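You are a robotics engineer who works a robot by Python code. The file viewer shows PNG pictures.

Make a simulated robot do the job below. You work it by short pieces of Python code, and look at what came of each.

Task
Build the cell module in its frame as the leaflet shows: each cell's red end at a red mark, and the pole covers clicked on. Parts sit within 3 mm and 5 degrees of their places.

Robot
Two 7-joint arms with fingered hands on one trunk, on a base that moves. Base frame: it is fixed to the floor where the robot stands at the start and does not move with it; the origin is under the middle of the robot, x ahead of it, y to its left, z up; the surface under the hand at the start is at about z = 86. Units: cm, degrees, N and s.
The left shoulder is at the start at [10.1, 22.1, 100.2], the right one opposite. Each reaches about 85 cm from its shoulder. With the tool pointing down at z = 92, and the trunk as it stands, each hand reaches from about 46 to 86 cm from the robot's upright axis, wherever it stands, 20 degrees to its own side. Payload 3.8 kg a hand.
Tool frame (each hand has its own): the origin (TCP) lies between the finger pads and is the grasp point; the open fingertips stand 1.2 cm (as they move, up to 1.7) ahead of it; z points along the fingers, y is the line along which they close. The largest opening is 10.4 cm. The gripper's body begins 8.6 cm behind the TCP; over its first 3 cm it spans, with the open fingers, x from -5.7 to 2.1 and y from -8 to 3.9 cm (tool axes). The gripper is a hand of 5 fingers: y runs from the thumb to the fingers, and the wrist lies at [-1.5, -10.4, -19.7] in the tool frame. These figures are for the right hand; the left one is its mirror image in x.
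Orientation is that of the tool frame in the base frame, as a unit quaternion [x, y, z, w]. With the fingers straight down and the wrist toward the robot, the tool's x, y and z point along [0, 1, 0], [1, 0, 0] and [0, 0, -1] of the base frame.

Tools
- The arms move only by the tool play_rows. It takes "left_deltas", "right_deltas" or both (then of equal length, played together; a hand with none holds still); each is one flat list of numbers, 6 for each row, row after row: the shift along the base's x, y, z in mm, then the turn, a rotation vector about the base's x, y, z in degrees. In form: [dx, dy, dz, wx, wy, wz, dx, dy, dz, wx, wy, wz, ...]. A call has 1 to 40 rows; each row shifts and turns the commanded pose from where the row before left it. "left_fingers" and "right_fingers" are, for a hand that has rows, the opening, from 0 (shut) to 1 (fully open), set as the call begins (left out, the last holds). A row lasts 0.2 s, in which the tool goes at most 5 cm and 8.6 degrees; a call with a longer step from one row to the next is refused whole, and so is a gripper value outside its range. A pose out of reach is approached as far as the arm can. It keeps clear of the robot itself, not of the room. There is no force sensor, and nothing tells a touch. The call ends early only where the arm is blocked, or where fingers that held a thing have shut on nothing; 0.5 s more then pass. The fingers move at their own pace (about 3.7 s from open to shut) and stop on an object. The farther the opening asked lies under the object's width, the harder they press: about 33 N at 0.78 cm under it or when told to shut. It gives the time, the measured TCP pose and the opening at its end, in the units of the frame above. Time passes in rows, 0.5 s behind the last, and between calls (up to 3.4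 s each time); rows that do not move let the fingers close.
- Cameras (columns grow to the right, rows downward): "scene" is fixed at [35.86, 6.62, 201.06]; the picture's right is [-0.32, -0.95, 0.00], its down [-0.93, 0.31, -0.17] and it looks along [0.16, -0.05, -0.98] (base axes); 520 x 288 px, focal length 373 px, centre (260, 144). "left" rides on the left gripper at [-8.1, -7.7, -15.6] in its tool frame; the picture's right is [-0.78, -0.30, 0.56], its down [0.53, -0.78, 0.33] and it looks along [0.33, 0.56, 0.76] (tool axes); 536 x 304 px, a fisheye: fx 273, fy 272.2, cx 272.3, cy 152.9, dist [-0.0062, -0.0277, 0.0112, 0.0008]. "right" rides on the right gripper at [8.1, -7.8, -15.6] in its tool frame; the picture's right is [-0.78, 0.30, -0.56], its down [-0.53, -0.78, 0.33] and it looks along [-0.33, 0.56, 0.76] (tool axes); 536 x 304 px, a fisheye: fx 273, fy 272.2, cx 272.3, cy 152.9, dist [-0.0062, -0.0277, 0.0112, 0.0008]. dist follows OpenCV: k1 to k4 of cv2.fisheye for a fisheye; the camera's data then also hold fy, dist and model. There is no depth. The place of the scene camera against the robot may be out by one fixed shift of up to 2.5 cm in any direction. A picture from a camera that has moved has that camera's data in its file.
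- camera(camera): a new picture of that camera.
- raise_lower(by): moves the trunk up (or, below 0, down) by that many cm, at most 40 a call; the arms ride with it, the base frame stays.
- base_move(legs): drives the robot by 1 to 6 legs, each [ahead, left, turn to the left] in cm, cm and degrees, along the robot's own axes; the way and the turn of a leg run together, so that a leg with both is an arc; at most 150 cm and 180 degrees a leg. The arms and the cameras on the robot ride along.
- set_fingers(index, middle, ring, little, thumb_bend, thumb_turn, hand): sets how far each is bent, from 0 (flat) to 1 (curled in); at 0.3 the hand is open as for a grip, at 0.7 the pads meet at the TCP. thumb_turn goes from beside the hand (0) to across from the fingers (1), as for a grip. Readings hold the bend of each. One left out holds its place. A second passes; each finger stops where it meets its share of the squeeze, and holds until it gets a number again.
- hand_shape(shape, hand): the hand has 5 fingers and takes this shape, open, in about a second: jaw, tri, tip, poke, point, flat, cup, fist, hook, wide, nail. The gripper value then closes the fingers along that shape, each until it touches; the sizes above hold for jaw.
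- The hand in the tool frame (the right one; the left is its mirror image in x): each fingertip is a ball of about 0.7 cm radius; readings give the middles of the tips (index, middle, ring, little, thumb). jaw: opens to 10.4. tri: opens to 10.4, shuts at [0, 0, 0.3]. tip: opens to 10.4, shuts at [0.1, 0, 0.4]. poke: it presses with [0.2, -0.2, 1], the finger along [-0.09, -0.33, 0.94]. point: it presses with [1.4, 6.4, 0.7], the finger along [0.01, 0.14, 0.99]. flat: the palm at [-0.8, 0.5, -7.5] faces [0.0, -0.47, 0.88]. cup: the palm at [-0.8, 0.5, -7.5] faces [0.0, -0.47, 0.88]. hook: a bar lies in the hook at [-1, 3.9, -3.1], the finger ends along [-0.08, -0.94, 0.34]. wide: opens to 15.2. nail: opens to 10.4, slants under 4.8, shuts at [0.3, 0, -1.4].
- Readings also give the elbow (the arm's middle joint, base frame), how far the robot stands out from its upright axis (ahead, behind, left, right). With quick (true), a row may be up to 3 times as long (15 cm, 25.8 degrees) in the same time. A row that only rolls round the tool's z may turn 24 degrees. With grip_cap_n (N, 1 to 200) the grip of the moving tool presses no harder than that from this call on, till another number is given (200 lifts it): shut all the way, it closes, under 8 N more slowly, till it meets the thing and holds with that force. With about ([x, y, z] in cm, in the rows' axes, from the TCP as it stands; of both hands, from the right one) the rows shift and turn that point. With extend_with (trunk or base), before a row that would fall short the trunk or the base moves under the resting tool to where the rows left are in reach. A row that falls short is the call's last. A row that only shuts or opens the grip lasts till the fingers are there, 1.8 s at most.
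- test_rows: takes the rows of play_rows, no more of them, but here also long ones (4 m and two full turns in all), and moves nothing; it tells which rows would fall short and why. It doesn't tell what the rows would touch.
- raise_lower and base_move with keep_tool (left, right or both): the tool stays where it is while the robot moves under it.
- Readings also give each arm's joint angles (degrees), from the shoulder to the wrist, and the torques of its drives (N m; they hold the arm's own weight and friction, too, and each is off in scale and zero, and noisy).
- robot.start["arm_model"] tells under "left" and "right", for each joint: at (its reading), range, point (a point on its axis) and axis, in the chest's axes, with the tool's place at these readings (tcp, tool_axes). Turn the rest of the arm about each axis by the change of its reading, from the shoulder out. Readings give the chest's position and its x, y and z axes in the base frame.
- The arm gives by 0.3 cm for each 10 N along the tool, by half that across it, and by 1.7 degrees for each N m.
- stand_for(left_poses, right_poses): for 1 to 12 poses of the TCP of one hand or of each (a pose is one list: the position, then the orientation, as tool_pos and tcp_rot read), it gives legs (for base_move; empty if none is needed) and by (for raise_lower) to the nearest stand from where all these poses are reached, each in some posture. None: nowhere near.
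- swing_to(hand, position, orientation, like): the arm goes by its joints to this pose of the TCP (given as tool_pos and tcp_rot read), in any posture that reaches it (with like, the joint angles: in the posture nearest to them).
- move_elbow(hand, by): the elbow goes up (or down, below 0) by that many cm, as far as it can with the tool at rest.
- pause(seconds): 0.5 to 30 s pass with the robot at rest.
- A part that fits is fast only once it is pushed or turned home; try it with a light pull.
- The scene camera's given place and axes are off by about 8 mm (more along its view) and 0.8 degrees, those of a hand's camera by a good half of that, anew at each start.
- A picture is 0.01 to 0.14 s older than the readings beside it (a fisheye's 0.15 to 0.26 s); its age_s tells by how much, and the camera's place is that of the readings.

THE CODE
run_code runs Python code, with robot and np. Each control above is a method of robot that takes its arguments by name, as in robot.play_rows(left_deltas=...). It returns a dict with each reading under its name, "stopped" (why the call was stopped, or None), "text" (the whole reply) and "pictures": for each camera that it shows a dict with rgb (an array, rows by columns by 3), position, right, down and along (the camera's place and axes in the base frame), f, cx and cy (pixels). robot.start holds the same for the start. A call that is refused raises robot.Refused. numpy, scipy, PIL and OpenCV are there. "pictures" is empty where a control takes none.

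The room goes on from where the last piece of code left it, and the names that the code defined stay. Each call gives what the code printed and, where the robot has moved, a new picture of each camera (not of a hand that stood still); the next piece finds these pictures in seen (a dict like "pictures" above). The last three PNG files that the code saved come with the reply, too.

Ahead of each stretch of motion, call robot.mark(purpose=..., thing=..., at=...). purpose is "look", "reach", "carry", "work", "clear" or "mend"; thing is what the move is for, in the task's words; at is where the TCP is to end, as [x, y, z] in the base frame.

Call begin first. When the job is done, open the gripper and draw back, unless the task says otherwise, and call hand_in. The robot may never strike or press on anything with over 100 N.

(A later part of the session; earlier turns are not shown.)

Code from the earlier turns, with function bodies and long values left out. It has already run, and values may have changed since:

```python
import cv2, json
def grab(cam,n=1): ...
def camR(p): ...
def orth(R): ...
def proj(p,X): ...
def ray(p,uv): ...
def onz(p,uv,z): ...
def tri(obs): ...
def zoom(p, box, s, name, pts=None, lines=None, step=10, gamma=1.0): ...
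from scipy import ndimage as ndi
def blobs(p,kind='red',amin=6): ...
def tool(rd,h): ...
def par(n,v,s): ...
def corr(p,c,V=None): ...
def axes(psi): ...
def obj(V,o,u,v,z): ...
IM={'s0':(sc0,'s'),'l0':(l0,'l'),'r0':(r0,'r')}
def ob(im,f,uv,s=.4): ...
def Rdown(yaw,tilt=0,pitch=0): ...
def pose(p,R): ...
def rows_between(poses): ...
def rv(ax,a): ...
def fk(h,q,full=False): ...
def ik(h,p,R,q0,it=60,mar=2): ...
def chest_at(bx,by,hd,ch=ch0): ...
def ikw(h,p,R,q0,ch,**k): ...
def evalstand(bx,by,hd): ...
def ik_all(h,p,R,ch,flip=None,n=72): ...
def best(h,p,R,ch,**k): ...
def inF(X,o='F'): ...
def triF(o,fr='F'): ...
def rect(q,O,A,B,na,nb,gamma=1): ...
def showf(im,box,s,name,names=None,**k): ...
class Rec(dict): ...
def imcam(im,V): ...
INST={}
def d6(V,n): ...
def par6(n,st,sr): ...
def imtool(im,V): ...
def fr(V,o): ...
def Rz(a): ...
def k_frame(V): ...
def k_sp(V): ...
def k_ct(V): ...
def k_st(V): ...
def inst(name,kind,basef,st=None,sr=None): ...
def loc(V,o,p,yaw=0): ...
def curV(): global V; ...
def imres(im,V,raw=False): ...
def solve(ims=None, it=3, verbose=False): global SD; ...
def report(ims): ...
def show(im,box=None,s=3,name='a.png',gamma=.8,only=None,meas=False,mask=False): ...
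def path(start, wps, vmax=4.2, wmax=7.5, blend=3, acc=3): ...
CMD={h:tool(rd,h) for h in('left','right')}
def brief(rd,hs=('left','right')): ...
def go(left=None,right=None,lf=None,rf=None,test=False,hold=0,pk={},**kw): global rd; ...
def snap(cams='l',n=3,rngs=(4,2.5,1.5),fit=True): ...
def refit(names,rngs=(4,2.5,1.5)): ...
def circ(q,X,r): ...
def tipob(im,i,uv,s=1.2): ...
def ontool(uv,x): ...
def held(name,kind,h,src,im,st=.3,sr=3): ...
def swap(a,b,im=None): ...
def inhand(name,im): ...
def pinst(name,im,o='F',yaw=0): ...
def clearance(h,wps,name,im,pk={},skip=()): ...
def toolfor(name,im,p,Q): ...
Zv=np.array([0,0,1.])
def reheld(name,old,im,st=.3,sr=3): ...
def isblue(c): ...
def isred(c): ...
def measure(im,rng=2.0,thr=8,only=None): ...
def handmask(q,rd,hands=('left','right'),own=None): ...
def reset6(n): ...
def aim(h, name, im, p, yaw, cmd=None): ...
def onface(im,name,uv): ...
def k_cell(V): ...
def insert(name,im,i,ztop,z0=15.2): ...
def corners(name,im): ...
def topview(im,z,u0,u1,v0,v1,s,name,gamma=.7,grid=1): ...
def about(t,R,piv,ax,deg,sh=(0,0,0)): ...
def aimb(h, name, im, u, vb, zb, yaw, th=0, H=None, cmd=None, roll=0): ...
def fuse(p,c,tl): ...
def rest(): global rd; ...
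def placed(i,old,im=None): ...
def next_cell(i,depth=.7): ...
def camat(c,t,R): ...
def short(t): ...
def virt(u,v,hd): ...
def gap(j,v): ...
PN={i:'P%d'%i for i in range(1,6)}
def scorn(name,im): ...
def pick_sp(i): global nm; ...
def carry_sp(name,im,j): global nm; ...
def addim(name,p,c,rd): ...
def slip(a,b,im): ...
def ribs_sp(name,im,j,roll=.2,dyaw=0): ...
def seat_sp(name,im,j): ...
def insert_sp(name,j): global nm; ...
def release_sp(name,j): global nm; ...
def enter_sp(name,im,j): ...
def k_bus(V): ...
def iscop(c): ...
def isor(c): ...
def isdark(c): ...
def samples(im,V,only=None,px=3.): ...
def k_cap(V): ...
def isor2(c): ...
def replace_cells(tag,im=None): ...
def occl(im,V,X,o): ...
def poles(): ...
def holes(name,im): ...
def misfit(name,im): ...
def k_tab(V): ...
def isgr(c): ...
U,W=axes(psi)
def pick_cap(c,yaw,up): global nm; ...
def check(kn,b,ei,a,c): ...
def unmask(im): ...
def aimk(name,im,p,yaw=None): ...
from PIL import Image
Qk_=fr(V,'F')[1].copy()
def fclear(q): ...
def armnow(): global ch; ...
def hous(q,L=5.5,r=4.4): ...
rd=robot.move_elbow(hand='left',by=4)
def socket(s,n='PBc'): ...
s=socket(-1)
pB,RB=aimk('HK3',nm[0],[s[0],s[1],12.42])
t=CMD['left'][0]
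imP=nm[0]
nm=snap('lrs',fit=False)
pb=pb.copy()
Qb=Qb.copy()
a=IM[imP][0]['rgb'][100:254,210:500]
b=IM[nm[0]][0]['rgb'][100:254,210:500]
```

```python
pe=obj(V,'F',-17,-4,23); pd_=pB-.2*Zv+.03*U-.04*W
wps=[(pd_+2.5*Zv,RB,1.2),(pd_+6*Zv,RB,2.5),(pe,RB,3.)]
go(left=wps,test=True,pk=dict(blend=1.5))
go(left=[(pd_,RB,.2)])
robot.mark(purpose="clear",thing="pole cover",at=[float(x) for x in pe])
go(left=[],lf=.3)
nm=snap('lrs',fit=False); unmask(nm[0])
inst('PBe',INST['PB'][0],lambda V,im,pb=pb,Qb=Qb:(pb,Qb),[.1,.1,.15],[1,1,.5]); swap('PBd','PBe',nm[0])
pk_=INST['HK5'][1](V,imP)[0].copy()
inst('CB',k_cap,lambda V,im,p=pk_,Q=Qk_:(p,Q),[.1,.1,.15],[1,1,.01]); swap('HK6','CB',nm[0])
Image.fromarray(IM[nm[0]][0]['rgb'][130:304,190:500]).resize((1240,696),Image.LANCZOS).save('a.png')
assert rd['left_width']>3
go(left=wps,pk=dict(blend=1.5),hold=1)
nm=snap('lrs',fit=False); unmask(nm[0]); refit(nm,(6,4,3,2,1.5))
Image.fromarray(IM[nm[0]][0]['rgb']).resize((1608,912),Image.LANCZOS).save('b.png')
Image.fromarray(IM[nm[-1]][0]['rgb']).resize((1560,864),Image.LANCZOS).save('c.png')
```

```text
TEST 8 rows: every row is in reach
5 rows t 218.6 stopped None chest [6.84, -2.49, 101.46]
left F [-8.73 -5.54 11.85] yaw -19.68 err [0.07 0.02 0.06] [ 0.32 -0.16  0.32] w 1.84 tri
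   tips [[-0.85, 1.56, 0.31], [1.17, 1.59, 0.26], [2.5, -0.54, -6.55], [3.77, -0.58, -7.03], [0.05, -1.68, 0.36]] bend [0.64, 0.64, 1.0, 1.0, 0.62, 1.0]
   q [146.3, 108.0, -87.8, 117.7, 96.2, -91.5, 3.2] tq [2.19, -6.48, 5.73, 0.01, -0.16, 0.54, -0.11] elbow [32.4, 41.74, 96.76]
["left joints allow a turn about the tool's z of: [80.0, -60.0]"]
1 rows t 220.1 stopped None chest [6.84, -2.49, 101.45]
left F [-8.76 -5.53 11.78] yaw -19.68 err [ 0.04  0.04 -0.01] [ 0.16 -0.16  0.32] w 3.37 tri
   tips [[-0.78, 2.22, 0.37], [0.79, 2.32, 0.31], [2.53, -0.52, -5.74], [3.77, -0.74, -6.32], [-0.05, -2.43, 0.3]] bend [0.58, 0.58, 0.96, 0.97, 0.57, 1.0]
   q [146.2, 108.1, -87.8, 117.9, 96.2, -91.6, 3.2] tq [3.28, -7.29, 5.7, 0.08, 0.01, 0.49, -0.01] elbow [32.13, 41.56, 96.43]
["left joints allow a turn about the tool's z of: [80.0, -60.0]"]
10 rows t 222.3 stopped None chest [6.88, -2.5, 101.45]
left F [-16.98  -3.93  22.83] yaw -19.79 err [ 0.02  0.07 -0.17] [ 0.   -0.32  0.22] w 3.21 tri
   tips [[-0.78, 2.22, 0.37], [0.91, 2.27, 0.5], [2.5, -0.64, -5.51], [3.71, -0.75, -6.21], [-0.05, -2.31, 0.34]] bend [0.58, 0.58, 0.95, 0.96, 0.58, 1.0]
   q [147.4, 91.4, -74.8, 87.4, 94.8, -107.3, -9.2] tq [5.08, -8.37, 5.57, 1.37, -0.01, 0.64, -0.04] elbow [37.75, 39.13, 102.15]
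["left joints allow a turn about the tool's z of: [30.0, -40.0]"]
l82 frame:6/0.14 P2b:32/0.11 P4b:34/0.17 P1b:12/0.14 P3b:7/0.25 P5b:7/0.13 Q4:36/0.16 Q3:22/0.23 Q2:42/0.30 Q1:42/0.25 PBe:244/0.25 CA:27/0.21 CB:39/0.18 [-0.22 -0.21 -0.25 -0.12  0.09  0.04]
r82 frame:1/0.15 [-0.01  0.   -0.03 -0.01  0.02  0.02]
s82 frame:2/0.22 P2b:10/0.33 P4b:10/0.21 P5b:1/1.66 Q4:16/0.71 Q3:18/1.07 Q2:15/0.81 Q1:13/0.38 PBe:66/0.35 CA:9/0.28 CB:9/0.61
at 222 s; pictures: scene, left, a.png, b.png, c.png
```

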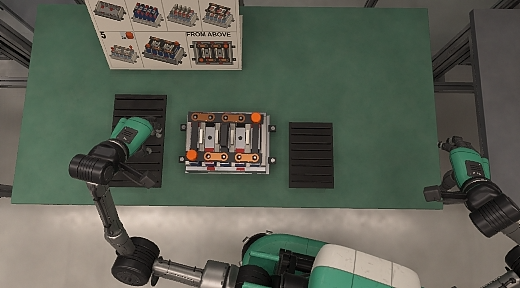

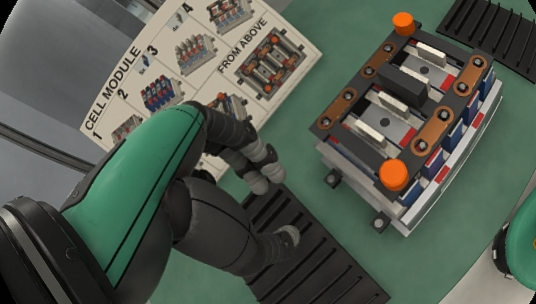

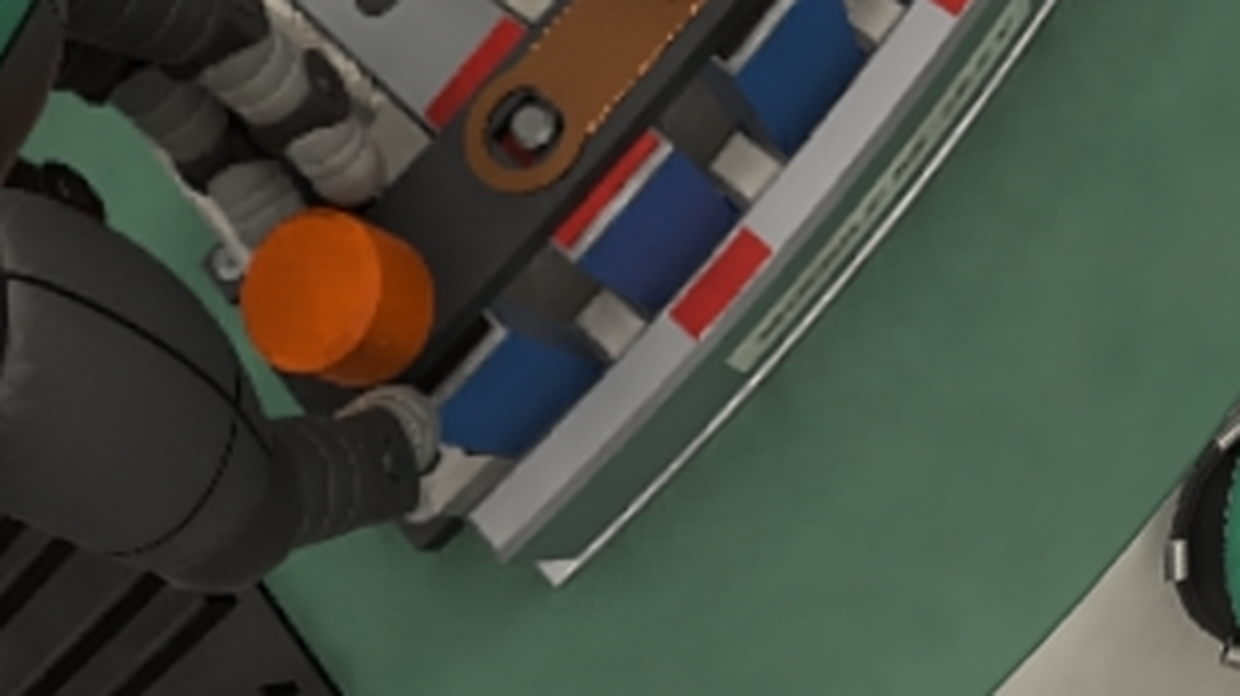

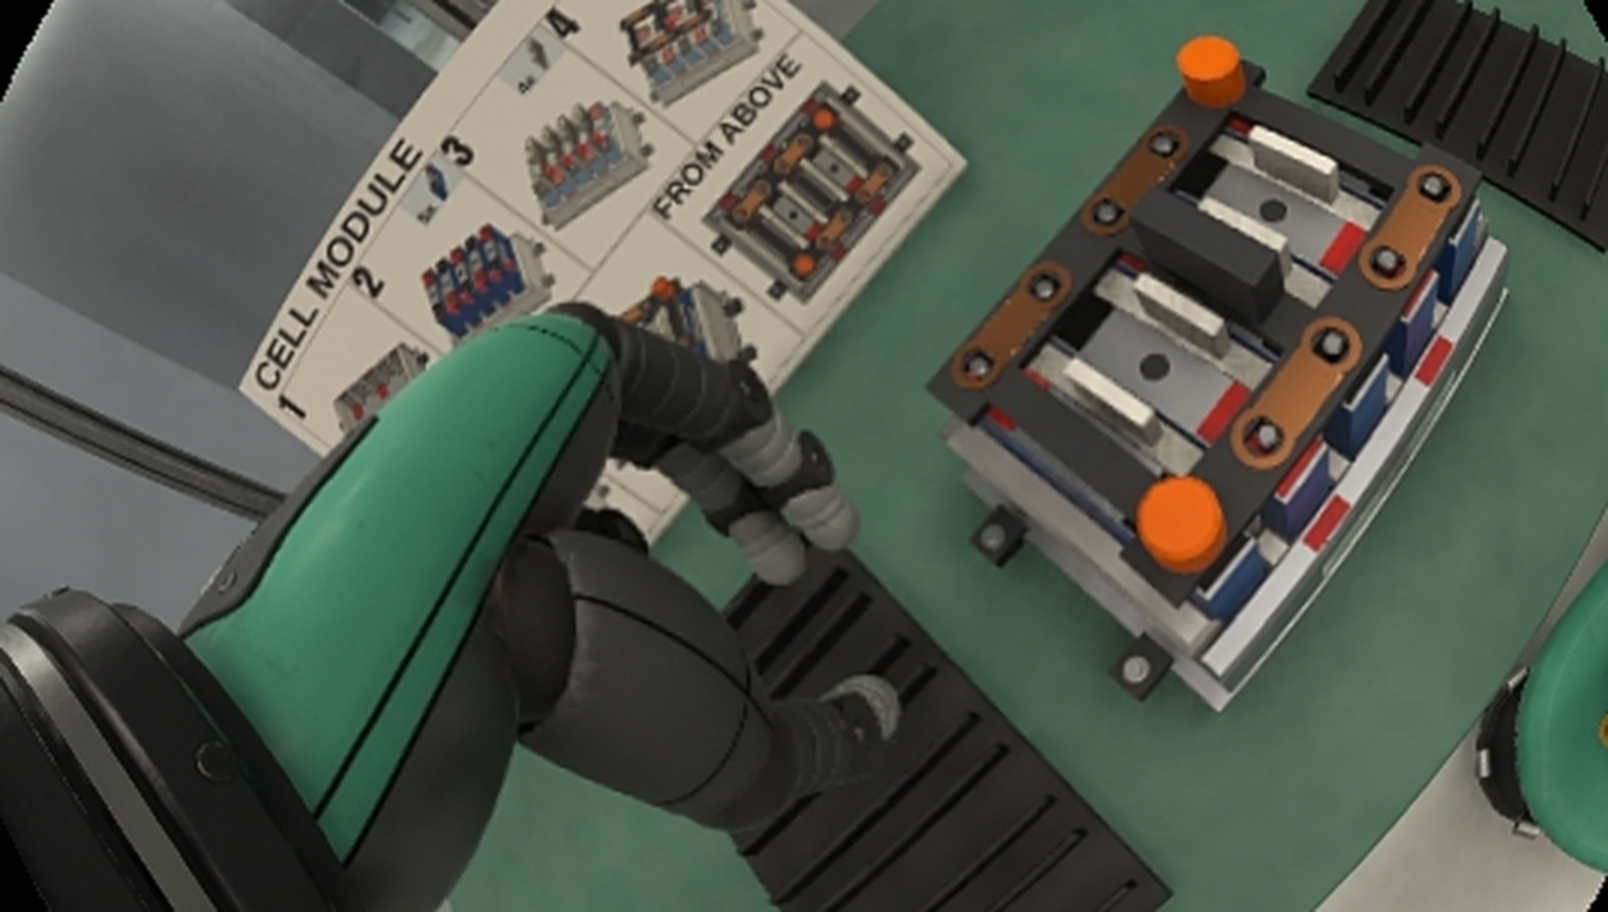

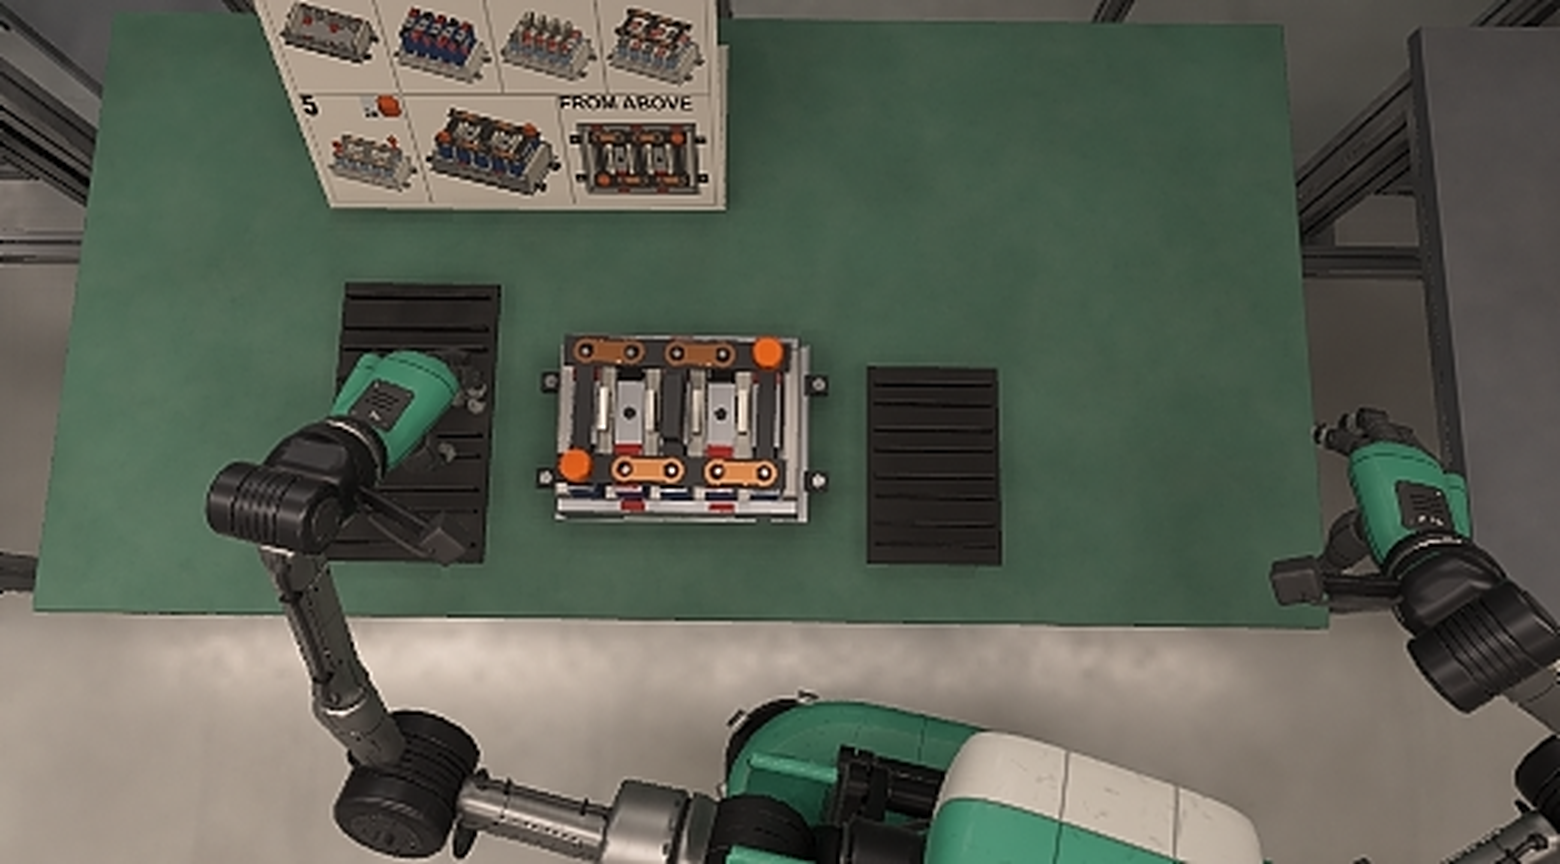

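```python
im=nm[0]
for n in [PN[i] for i in sorted(PN)]+['Q1','Q2','Q3','Q4','PBe','CA','CB']:
    p,Q=INST[n][1](V,im); RF=fr(V,'F')[1]; M=RF.T@Q
    yaw=(np.degrees(np.arctan2(M[1,0],M[0,0]))+45)%90-45
    print(n,inF(p).round(2),'tilt',np.degrees(M[:2,2]).round(1),'yaw',round(yaw,1))
print(socket(-1,'PBe').round(2),socket(1,'PBe').round(2))
show(im,(295,0,520,245),5,'a.png',meas=True)
Image.fromarray(IM[im][0]['rgb'][0:245,220:520]).resize((1500,1225),Image.LANCZOS).save('b.png')
s0=robot.start['pictures']['scene']['rgb']; Image.fromarray(np.vstack([s0,IM[nm[-1]][0]['rgb']])).resize((1040,1152),Image.LANCZOS).save('c.png')
```

```text
P1b [-8.58  0.06  9.63] tilt [ 0.2 -0.2] yaw -0.4
P2b [-4.33  0.02  9.64] tilt [ 0.2 -0.1] yaw -0.0
P3b [0.02 0.   9.63] tilt [ 0.1 -0.2] yaw -0.6
P4b [ 4.3  -0.    9.64] tilt [-0. -0.] yaw -0.6
P5b [ 8.57 -0.07  9.63] tilt [ 0.  -0.4] yaw -0.1
Q1 [-6.55  0.04  9.34] tilt [-0.4 -0.3] yaw -0.0
Q2 [-2.25  0.02  9.31] tilt [ 0.5 -0. ] yaw -0.7
Q3 [ 2.09 -0.11  9.31] tilt [ 0.3 -0. ] yaw -0.1
Q4 [ 6.34 -0.    9.38] tilt [ 0.9 -0.2] yaw 0.1
PBe [-0.06  0.05  9.9 ] tilt [ 0.  -0.2] yaw -1.2
CA [ 8.66  5.45 12.38] tilt [-0.3  0.2] yaw 0.0
CB [-8.8  -5.44 12.53] tilt [0.1 0.7] yaw 0.0
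[-8.77 -5.37 11.37] [ 8.66  5.45 11.41]
at 222 s; pictures: a.png, b.png, c.png
```

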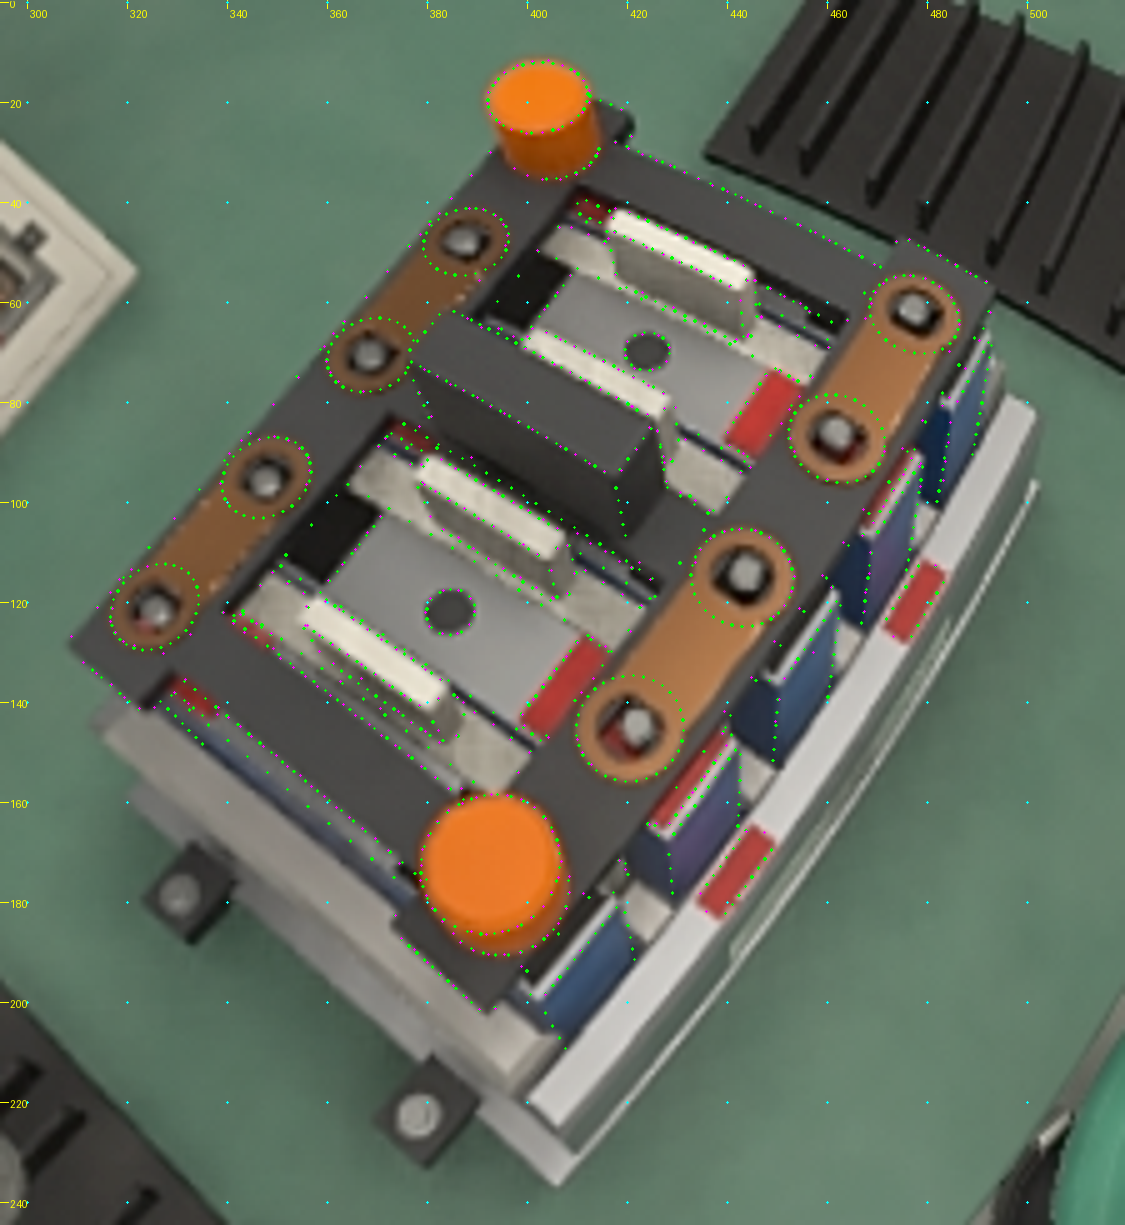

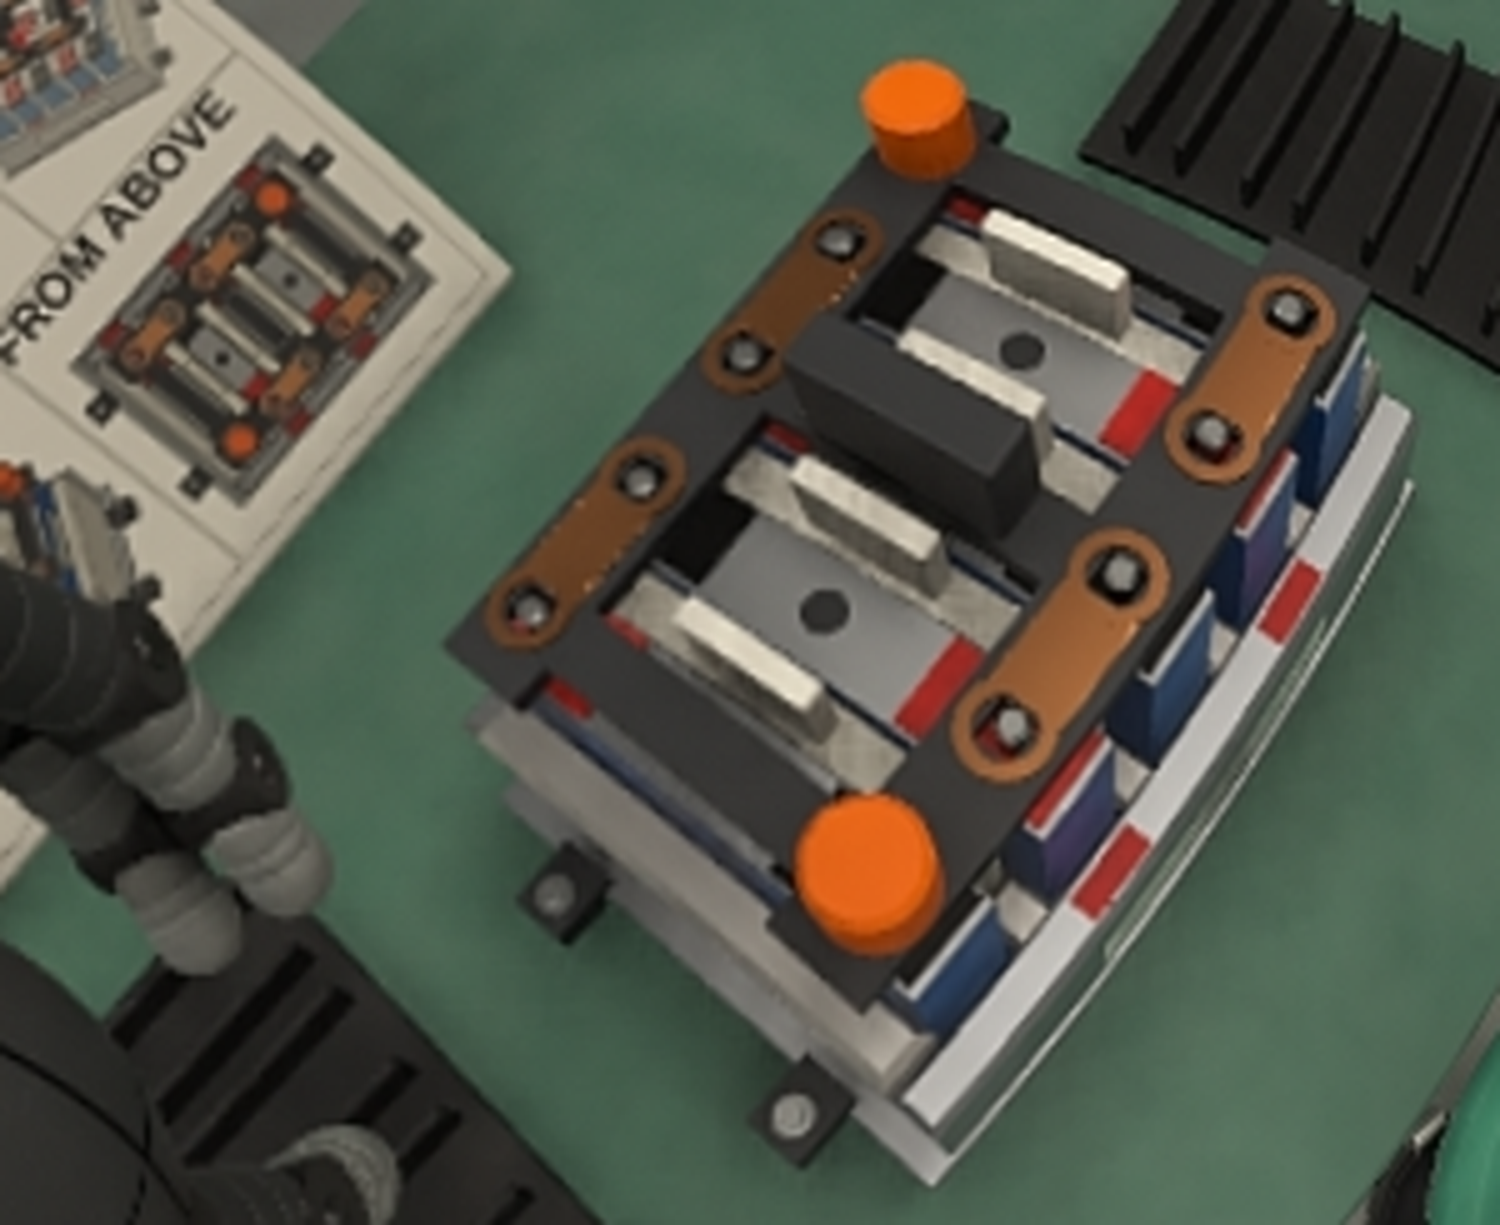

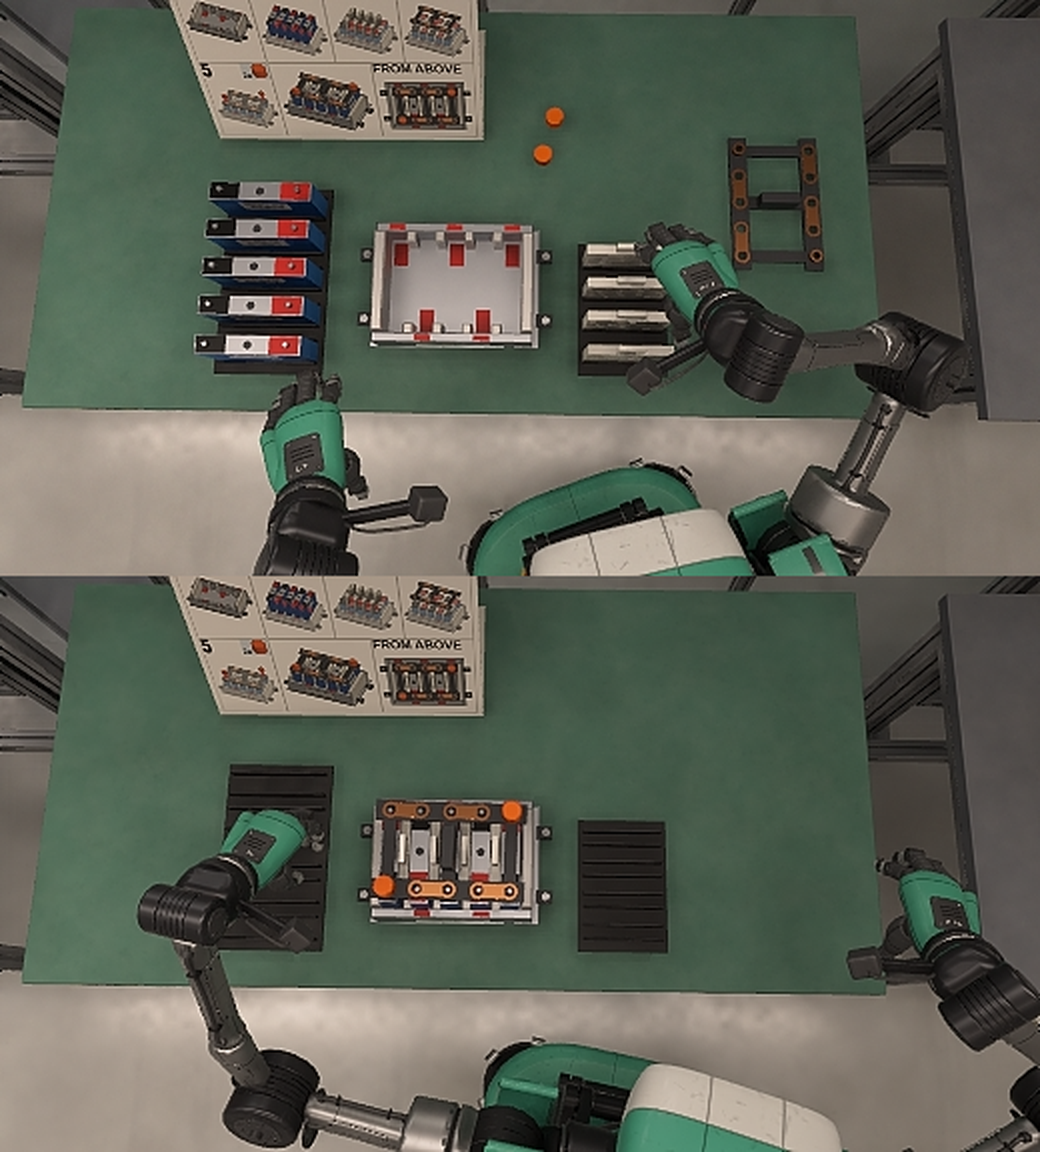

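```python
nm=snap('ls',n=4,fit=False); unmask(nm[0]); im=nm[0]
def again(new,old,st,sr):
    p,Q=INST[old][1](V,'l82'); inst(new,INST[old][0],lambda V,im,p=p.copy(),Q=Q.copy():(p,Q),st,sr); swap(old,new,im)
again('PBf','PBe',[.3,.3,.02],[.1,.1,2]); again('CA2','CA',[.3,.3,.05],[.3,.3,.01]); again('CB2','CB',[.3,.3,.05],[.3,.3,.01])
refit(nm,(4,3,2,1.5))
for n in ('PBf','CA2','CB2'): pinst(n,im,yaw=-90 if n=='PBf' else 0)
d=misfit('PBf',im)
def cen(name,u,v,z,r,score):
    q=imcam(name,V); q=dict(q); q['rgb']=IM[name][0]['rgb']; n=int(2*r/.025)+1
    I=rect(q,obj(V,'F',u-r,v+r,z),.025*U,-.025*W,n,n).astype(float); S=score(I); lo,hi=np.percentile(S,[10,95]); m=S>(lo+hi)/2
    lab,_=ndi.label(m); m=ndi.binary_fill_holes(lab==lab[n//2,n//2]); yy,xx=np.nonzero(m)
    return np.array([u-r+.025*xx.mean(),v+r-.025*yy.mean()]).round(2),I.astype(np.uint8)
tiles=[]
for name in nm:
    row=[]
    L=[('poleN%d'%i,(i-3)*4.3,-5.6,10.72,.8,lambda I:I[...,2]) for i in (2,3,4,5)]+[('poleF%d'%i,(i-3)*4.3,5.6,10.72,.8,lambda I:I[...,2]) for i in (1,2,3,4)]
    L+=[('bolt',su*V['bu'],sv*V['bv'],V['bz'],.9,lambda I:I[...,0]) for su in ((-1,) if name[0]=='l' else (-1,1)) for sv in (-1,1)]
    L+=[('mark',u,-V['rimv'],V['rimz'],1.6,lambda I:I[...,0]-I[...,1]) for u in (-4.3,4.3)]
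    if name[0]=='s': L+=[('cap',s_*8.6,s_*5.6,11.6,2,lambda I:I[...,0]-I[...,2]) for s_ in (-1,1)]
    for l,u,v,z,r,sc in L:
        c,I=cen(name,u,v,z,r,sc); print(name,l,c,(c-[u,v]).round(2))
q=dict(imcam(nm[0],V)); q['rgb']=IM[nm[0]][0]['rgb']
out=[]
for name in nm:
    q=dict(imcam(name,V)); q['rgb']=IM[name][0]['rgb']
    I=np.ascontiguousarray(rect(q,obj(V,'F',-12,8,10.72),.02*U,-.02*W,1200,800))
    for k in range(-2,3):
        for s_ in (-1,1):
            c=(int(round((k*4.3+12)/.02)),int(round((8-s_*5.6)/.02))); cv2.circle(I,c,int(1.173/.02),(0,255,0),1); cv2.circle(I,c,2,(0,255,0),-1)
    out.append(I)
Image.fromarray(out[0]).save('a.png'); Image.fromarray(out[1]).save('b.png')
```

```text
l83 frame:5/0.10 P2b:32/0.11 P4b:34/0.20 P1b:13/0.14 P3b:7/0.18 P5b:6/0.22 Q4:36/0.16 Q3:22/0.23 Q2:42/0.28 Q1:41/0.26 PBf:242/0.24 CA2:28/0.22 CB2:39/0.19 [-0.21 -0.21 -0.24 -0.11  0.09  0.02]
s83 frame:2/0.22 P2b:10/0.33 P4b:10/0.21 P5b:1/1.66 Q4:16/0.71 Q3:18/1.07 Q2:15/0.80 Q1:13/0.38 PBf:68/0.33 CA2:11/0.28 CB2:9/0.62 
PBf in F [-0.06  0.05  9.9 ] rot [ 0.22  0.03 -1.24] sd [0.02 0.01 0.02 0.08 0.09 0.09] | tool [-14.2    9.42  12.91]
CA2 in F [ 8.66  5.43 12.39] rot [-0.18 -0.31  0.01] sd [0.04 0.04 0.04 0.29 0.29 0.01] | tool [-20.59  17.44  10.49]
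CB2 in F [-8.8  -5.44 12.54] rot [-0.73  0.15  0.01] sd [0.02 0.02 0.05 0.29 0.29 0.01] | tool [-7.84  1.3  10.21]
near [[-0.15, 0.18, -0.82], [-0.15, 0.13, -0.84], [-0.14, 0.05, -0.83], [-0.12, -0.04, -0.86], [-0.15, -0.05, -0.81]]
far  [[0.01, 0.16, -0.81], [0.09, 0.11, -0.83], [-0.02, 0.04, -0.82], [0.01, -0.05, -0.82], [0.08, -0.07, -0.85]]
l83 poleN2 [-4.35 -5.57] [-0.05  0.03]
l83 poleN3 [-0.06 -5.59] [-0.06  0.01]
l83 poleN4 [ 4.24 -5.59] [-0.06  0.01]
l83 poleN5 [ 8.53 -5.67] [-0.07 -0.07]
l83 poleF1 [-8.64  5.67] [-0.04  0.07]
l83 poleF2 [-4.36  5.62] [-0.06  0.02]
l83 poleF3 [0.03 5.66] [0.03 0.06]
l83 poleF4 [4.32 5.61] [0.02 0.01]
l83 bolt [-13.84  -5.  ] [-0.06 -0.  ]
l83 bolt [-13.85   5.02] [-0.07  0.02]
l83 mark [-4.3  -8.29] [ 0.   -0.02]
l83 mark [ 4.31 -8.29] [ 0.01 -0.02]
s83 poleN2 [-4.35 -5.55] [-0.05  0.05]
s83 poleN3 [-0.08 -5.58] [-0.08  0.02]
s83 poleN4 [ 4.21 -5.59] [-0.09  0.01]
s83 poleN5 [ 8.53 -5.67] [-0.07 -0.07]
s83 poleF1 [-8.6   5.73] [0.   0.13]
s83 poleF2 [-4.33  5.66] [-0.03  0.06]
s83 poleF3 [0.06 5.63] [0.06 0.03]
s83 poleF4 [4.38 5.61] [0.08 0.01]
s83 bolt [-13.77  -4.97] [0.01 0.03]
s83 bolt [-13.79   5.04] [-0.01  0.04]
s83 bolt [13.79 -4.96] [0.01 0.04]
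s83 bolt [13.78  5.02] [-0.    0.02]
s83 mark [-4.27 -8.22] [0.03 0.05]
s83 mark [ 4.35 -8.28] [ 0.05 -0.01]
s83 cap [-8.85 -5.33] [-0.25  0.27]
s83 cap [8.67 5.57] [ 0.07 -0.03]
at 222 s; pictures: a.png, b.png
```

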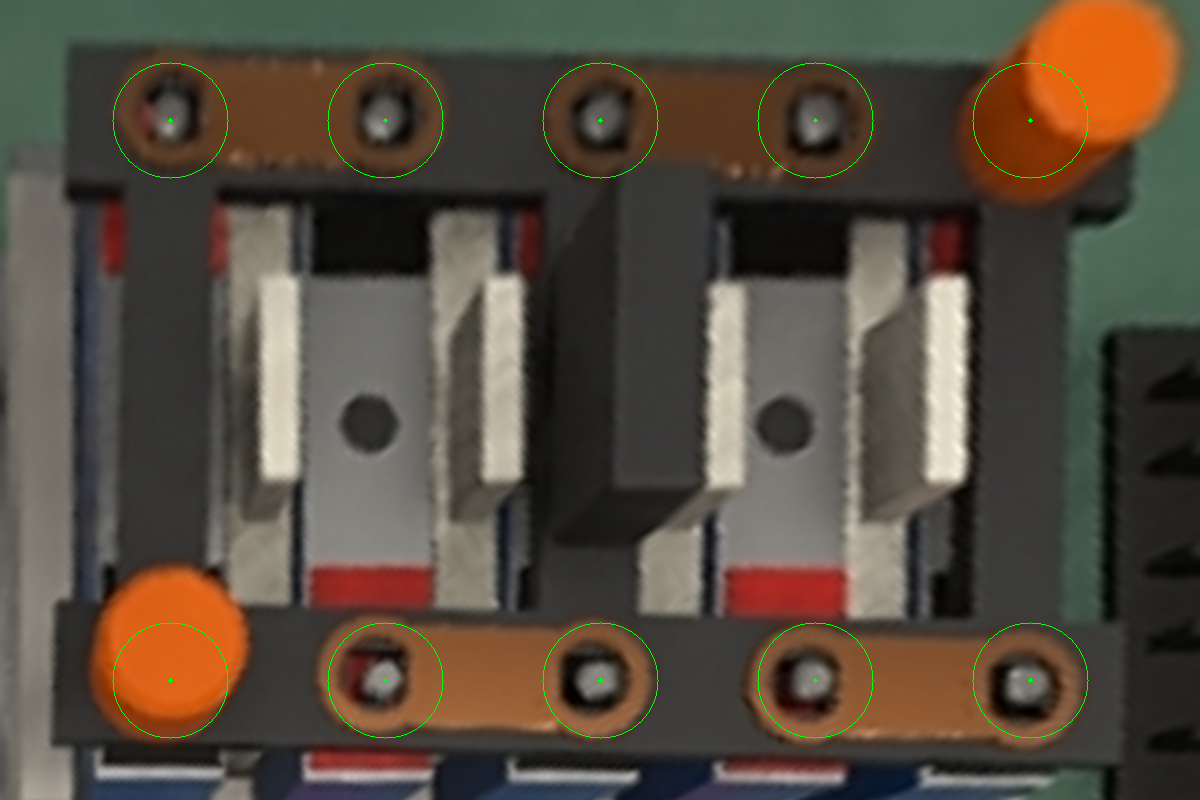

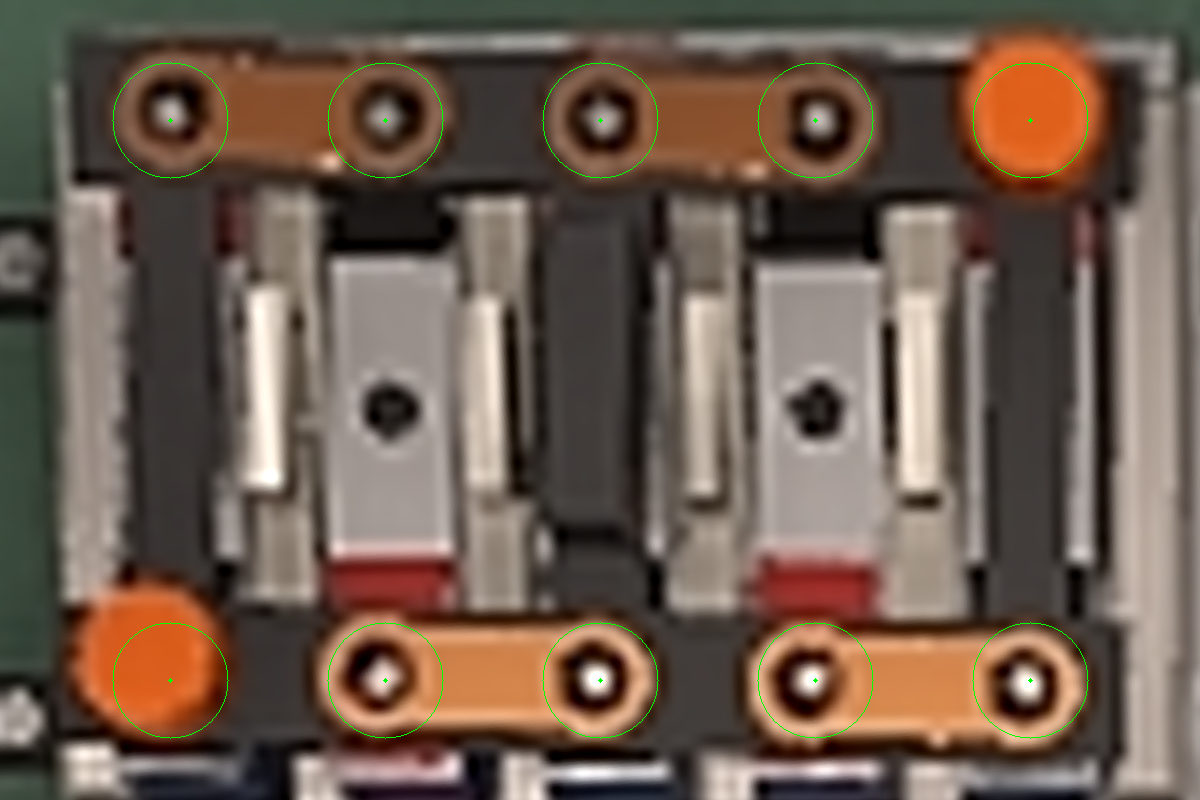

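```python
cB=np.array([-8.79,-5.39]); tgt=np.array([-8.6,-5.59]); dv=(tgt-cB); need=np.linalg.norm(dv); dv/=need; D=dv[0]*U+dv[1]*W
tipo=RB@np.array(rd['left_fingertips']).reshape(5,3)[0]
pc=obj(V,'F',*cB,11.6)-2.1*D-tipo      # TCP at first touch
ps=pc-.55*D
print(inF(pc),inF(ps),need)
robot.mark(purpose="mend",thing="pole cover",at=[float(x) for x in pc+need*D])
go(left=[(ps+3.5*Zv-.6*D,RB,3),(ps+1.2*Zv-.2*D,RB,1.6),(ps,RB,.8)],pk=dict(blend=1.2),hold=2)
nm=snap('lrs',fit=False); unmask(nm[0]); refit(nm,(6,4,3,2,1.5))
def tipgap(c):
    t,R=imtool(nm[0],V); tp=inF(t+R@np.array(rd['left_fingertips']).reshape(5,3)[0]); cc=inF(INST[c][1](V,nm[0])[0]); print('tip',tp.round(2),'cover',cc.round(2),'dist',np.linalg.norm((tp-cc)[:2]).round(2)); return np.linalg.norm((tp-cc)[:2])
gp=tipgap('CB2'); print(socket(-1,'PBf').round(2))
show(nm[0],(200,100,420,280),5,'a.png',meas=True)
```

```text
[-11.72859246  -5.6871041   11.97      ] [-12.10744007  -5.28838806  11.97      ] 0.27586228448267425
10 rows t 224.4 stopped None chest [6.84, -2.48, 101.38]
left F [-11.99  -5.21  11.86] yaw -19.67 err [ 0.12  0.08 -0.11] [ 0.08 -0.08  0.32] w 3.21 tri
   tips [[-0.78, 2.22, 0.37], [0.91, 2.27, 0.5], [2.5, -0.64, -5.51], [3.71, -0.75, -6.21], [-0.05, -2.31, 0.34]] bend [0.58, 0.58, 0.95, 0.96, 0.58, 1.0]
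   q [142.2, 108.7, -84.2, 112.5, 97.2, -91.5, -2.7] tq [2.78, -6.87, 6.54, -0.37, -0.04, 0.74, -0.07] elbow [31.28, 41.82, 96.85]
["left joints allow a turn about the tool's z of: [70.0, -70.0]"]
l84 frame:23/0.09 P2b:51/0.28 P4b:54/0.28 P1b:24/0.38 P3b:23/0.17 P5b:24/0.17 Q4:30/0.51 Q3:33/0.33 Q2:56/0.35 Q1:71/0.46 PBf:229/0.29 CB2:44/0.29 [-0.08  0.06  0.01 -0.05 -0.03 -0.04]
r84 frame:1/0.17 [-0.01  0.   -0.03 -0.01  0.02  0.02]
s84 frame:3/0.29 P2b:10/0.35 P4b:10/0.20 P5b:1/1.63 Q4:18/0.84 Q3:18/1.07 Q2:15/0.80 Q1:13/0.58 PBf:72/0.35 CA2:10/0.32 CB2:9/0.31 
tip [-10.54  -3.46  11.52] cover [-8.77 -5.44 12.46] dist 2.66
[-8.77 -5.37 11.35]
at 224 s; pictures: scene, left, a.png
```

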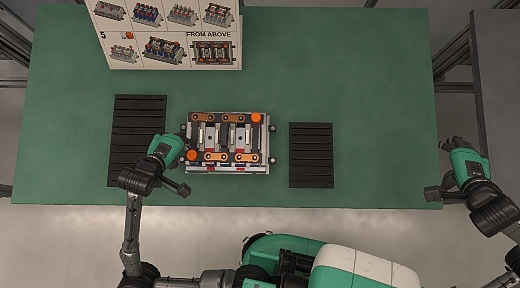

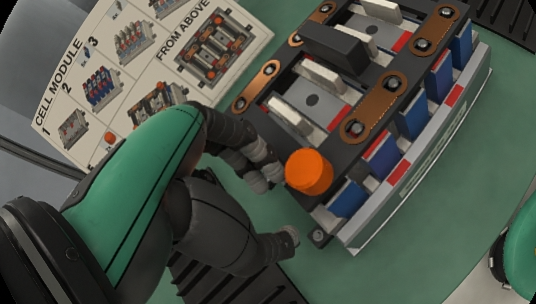

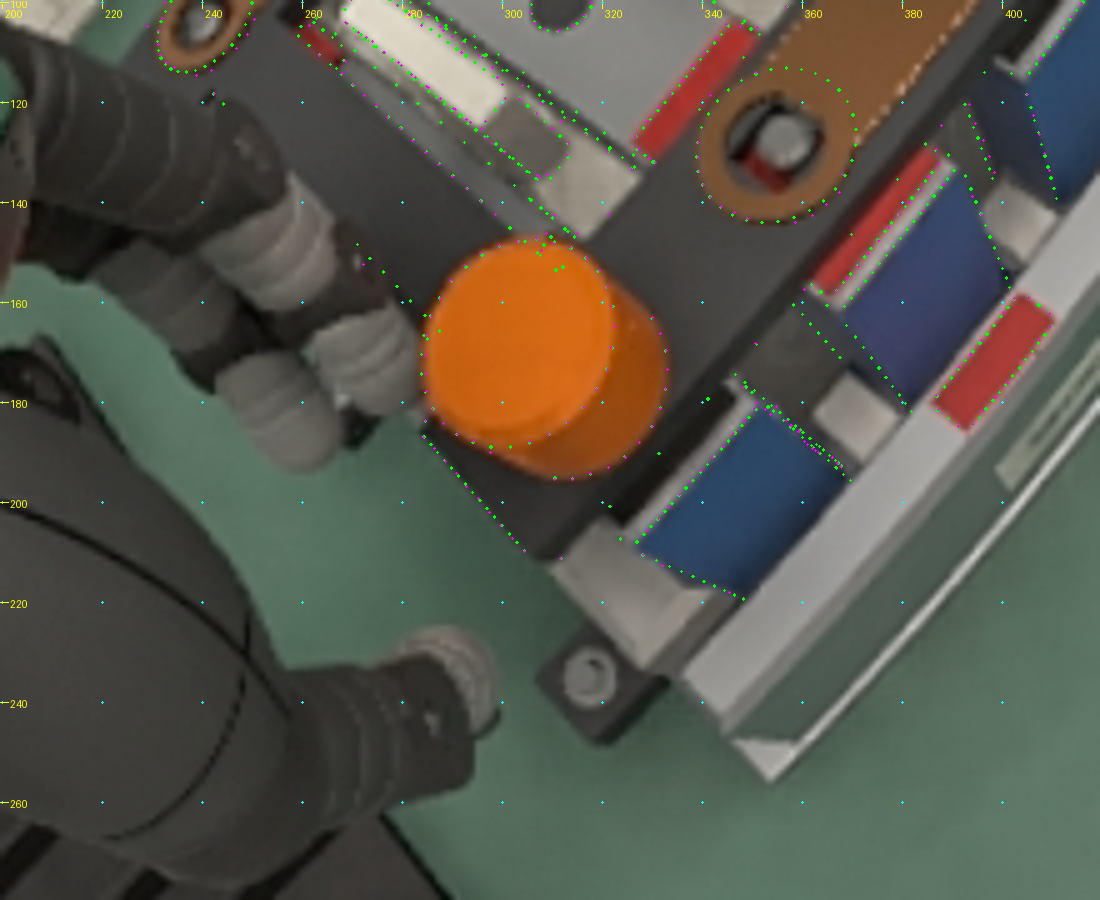

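```python
cur=['PBf','CA2','CB2']
def remeas(tag):
    global nm,cur
    last=nm[0]; nm=snap('lrs',fit=False); unmask(nm[0]); new=['PB'+tag,'CA'+tag,'CB'+tag]
    for n,o,st,sr in zip(new,cur,([.3,.3,.03],[.2,.2,.03],[.3,.3,.05]),([.2,.2,2],[.3,.3,.01],[.3,.3,.01])):
        p,Q=INST[o][1](V,last); inst(n,INST[o][0],lambda V,im,p=p.copy(),Q=Q.copy():(p,Q),st,sr); swap(o,n,nm[0])
    cur=new; refit(nm,(6,4,3,2,1.5))
    for n in new: pinst(n,nm[0],yaw=-90 if n[0]=='P' else 0)
    print(socket(-1,new[0]).round(2),socket(1,new[0]).round(2)); tipgap(new[2])
    for s_ in (-1,1): print('scene cap',cen(nm[-1],s_*8.6,s_*5.6,11.6,2,lambda I:I[...,0]-I[...,2])[0])
go(left=[(CMD['left'][0]+(gp-2.1+.25)*D,RB,.2)],hold=2)
remeas('g')
show(nm[0],(200,0,480,280),4,'a.png',meas=True)
```

```text
10 rows t 226.5 stopped None chest [6.85, -2.47, 101.38]
left F [-11.52  -5.86  11.82] yaw -19.67 err [ 0.03  0.02 -0.14] [ 0.08 -0.08  0.32] w 3.21 tri
   tips [[-0.78, 2.22, 0.37], [0.91, 2.27, 0.5], [2.5, -0.64, -5.51], [3.71, -0.75, -6.21], [-0.05, -2.31, 0.34]] bend [0.58, 0.58, 0.95, 0.96, 0.58, 1.0]
   q [142.2, 109.4, -83.6, 114.1, 97.5, -92.0, -1.7] tq [2.99, -6.53, 6.41, -0.2, 0.0, 0.67, -0.06] elbow [31.02, 41.91, 96.72]
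["left joints allow a turn about the tool's z of: [70.0, -70.0]"]
l85 frame:23/0.09 P2b:52/0.37 P4b:56/0.22 P1b:26/0.30 P3b:23/0.17 P5b:22/0.18 Q4:37/0.42 Q3:32/0.18 Q2:57/0.32 Q1:64/0.40 PBg:226/0.29 CBg:44/0.26 [ 0.02 -0.01  0.03 -0.07  0.02 -0.04]
r85 frame:1/0.17 [-0.01  0.   -0.03 -0.01  0.02  0.02]
s85 frame:3/0.59 P2b:10/0.34 P4b:10/0.20 P5b:1/2.14 Q4:18/0.69 Q3:18/1.07 Q2:14/0.65 Q1:13/0.75 PBg:62/0.38 CAg:8/0.19 CBg:8/0.30 
PBg in F [ 0.   -0.03  9.88] rot [ 0.21 -0.04 -0.55] sd [0.02 0.01 0.02 0.1  0.1  0.08] | tool [-8.87  9.36  2.08]
CAg in F [ 8.68  5.46 12.38] rot [-0.18 -0.32  0.01] sd [0.07 0.07 0.03 0.3  0.3  0.01] | tool [-15.2   17.46  -0.38]
CBg in F [-8.64 -5.59 12.45] rot [-0.81  0.03  0.01] sd [0.02 0.03 0.04 0.26 0.27 0.01] | tool [-2.63  1.21 -0.54]
[-8.65 -5.54 11.34] [ 8.66  5.48 11.4 ]
tip [-10.03  -4.01  11.54] cover [-8.64 -5.59 12.45] dist 2.1
scene cap [-8.67 -5.48]
scene cap [8.69 5.58]
at 227 s; pictures: scene, left, a.png
```

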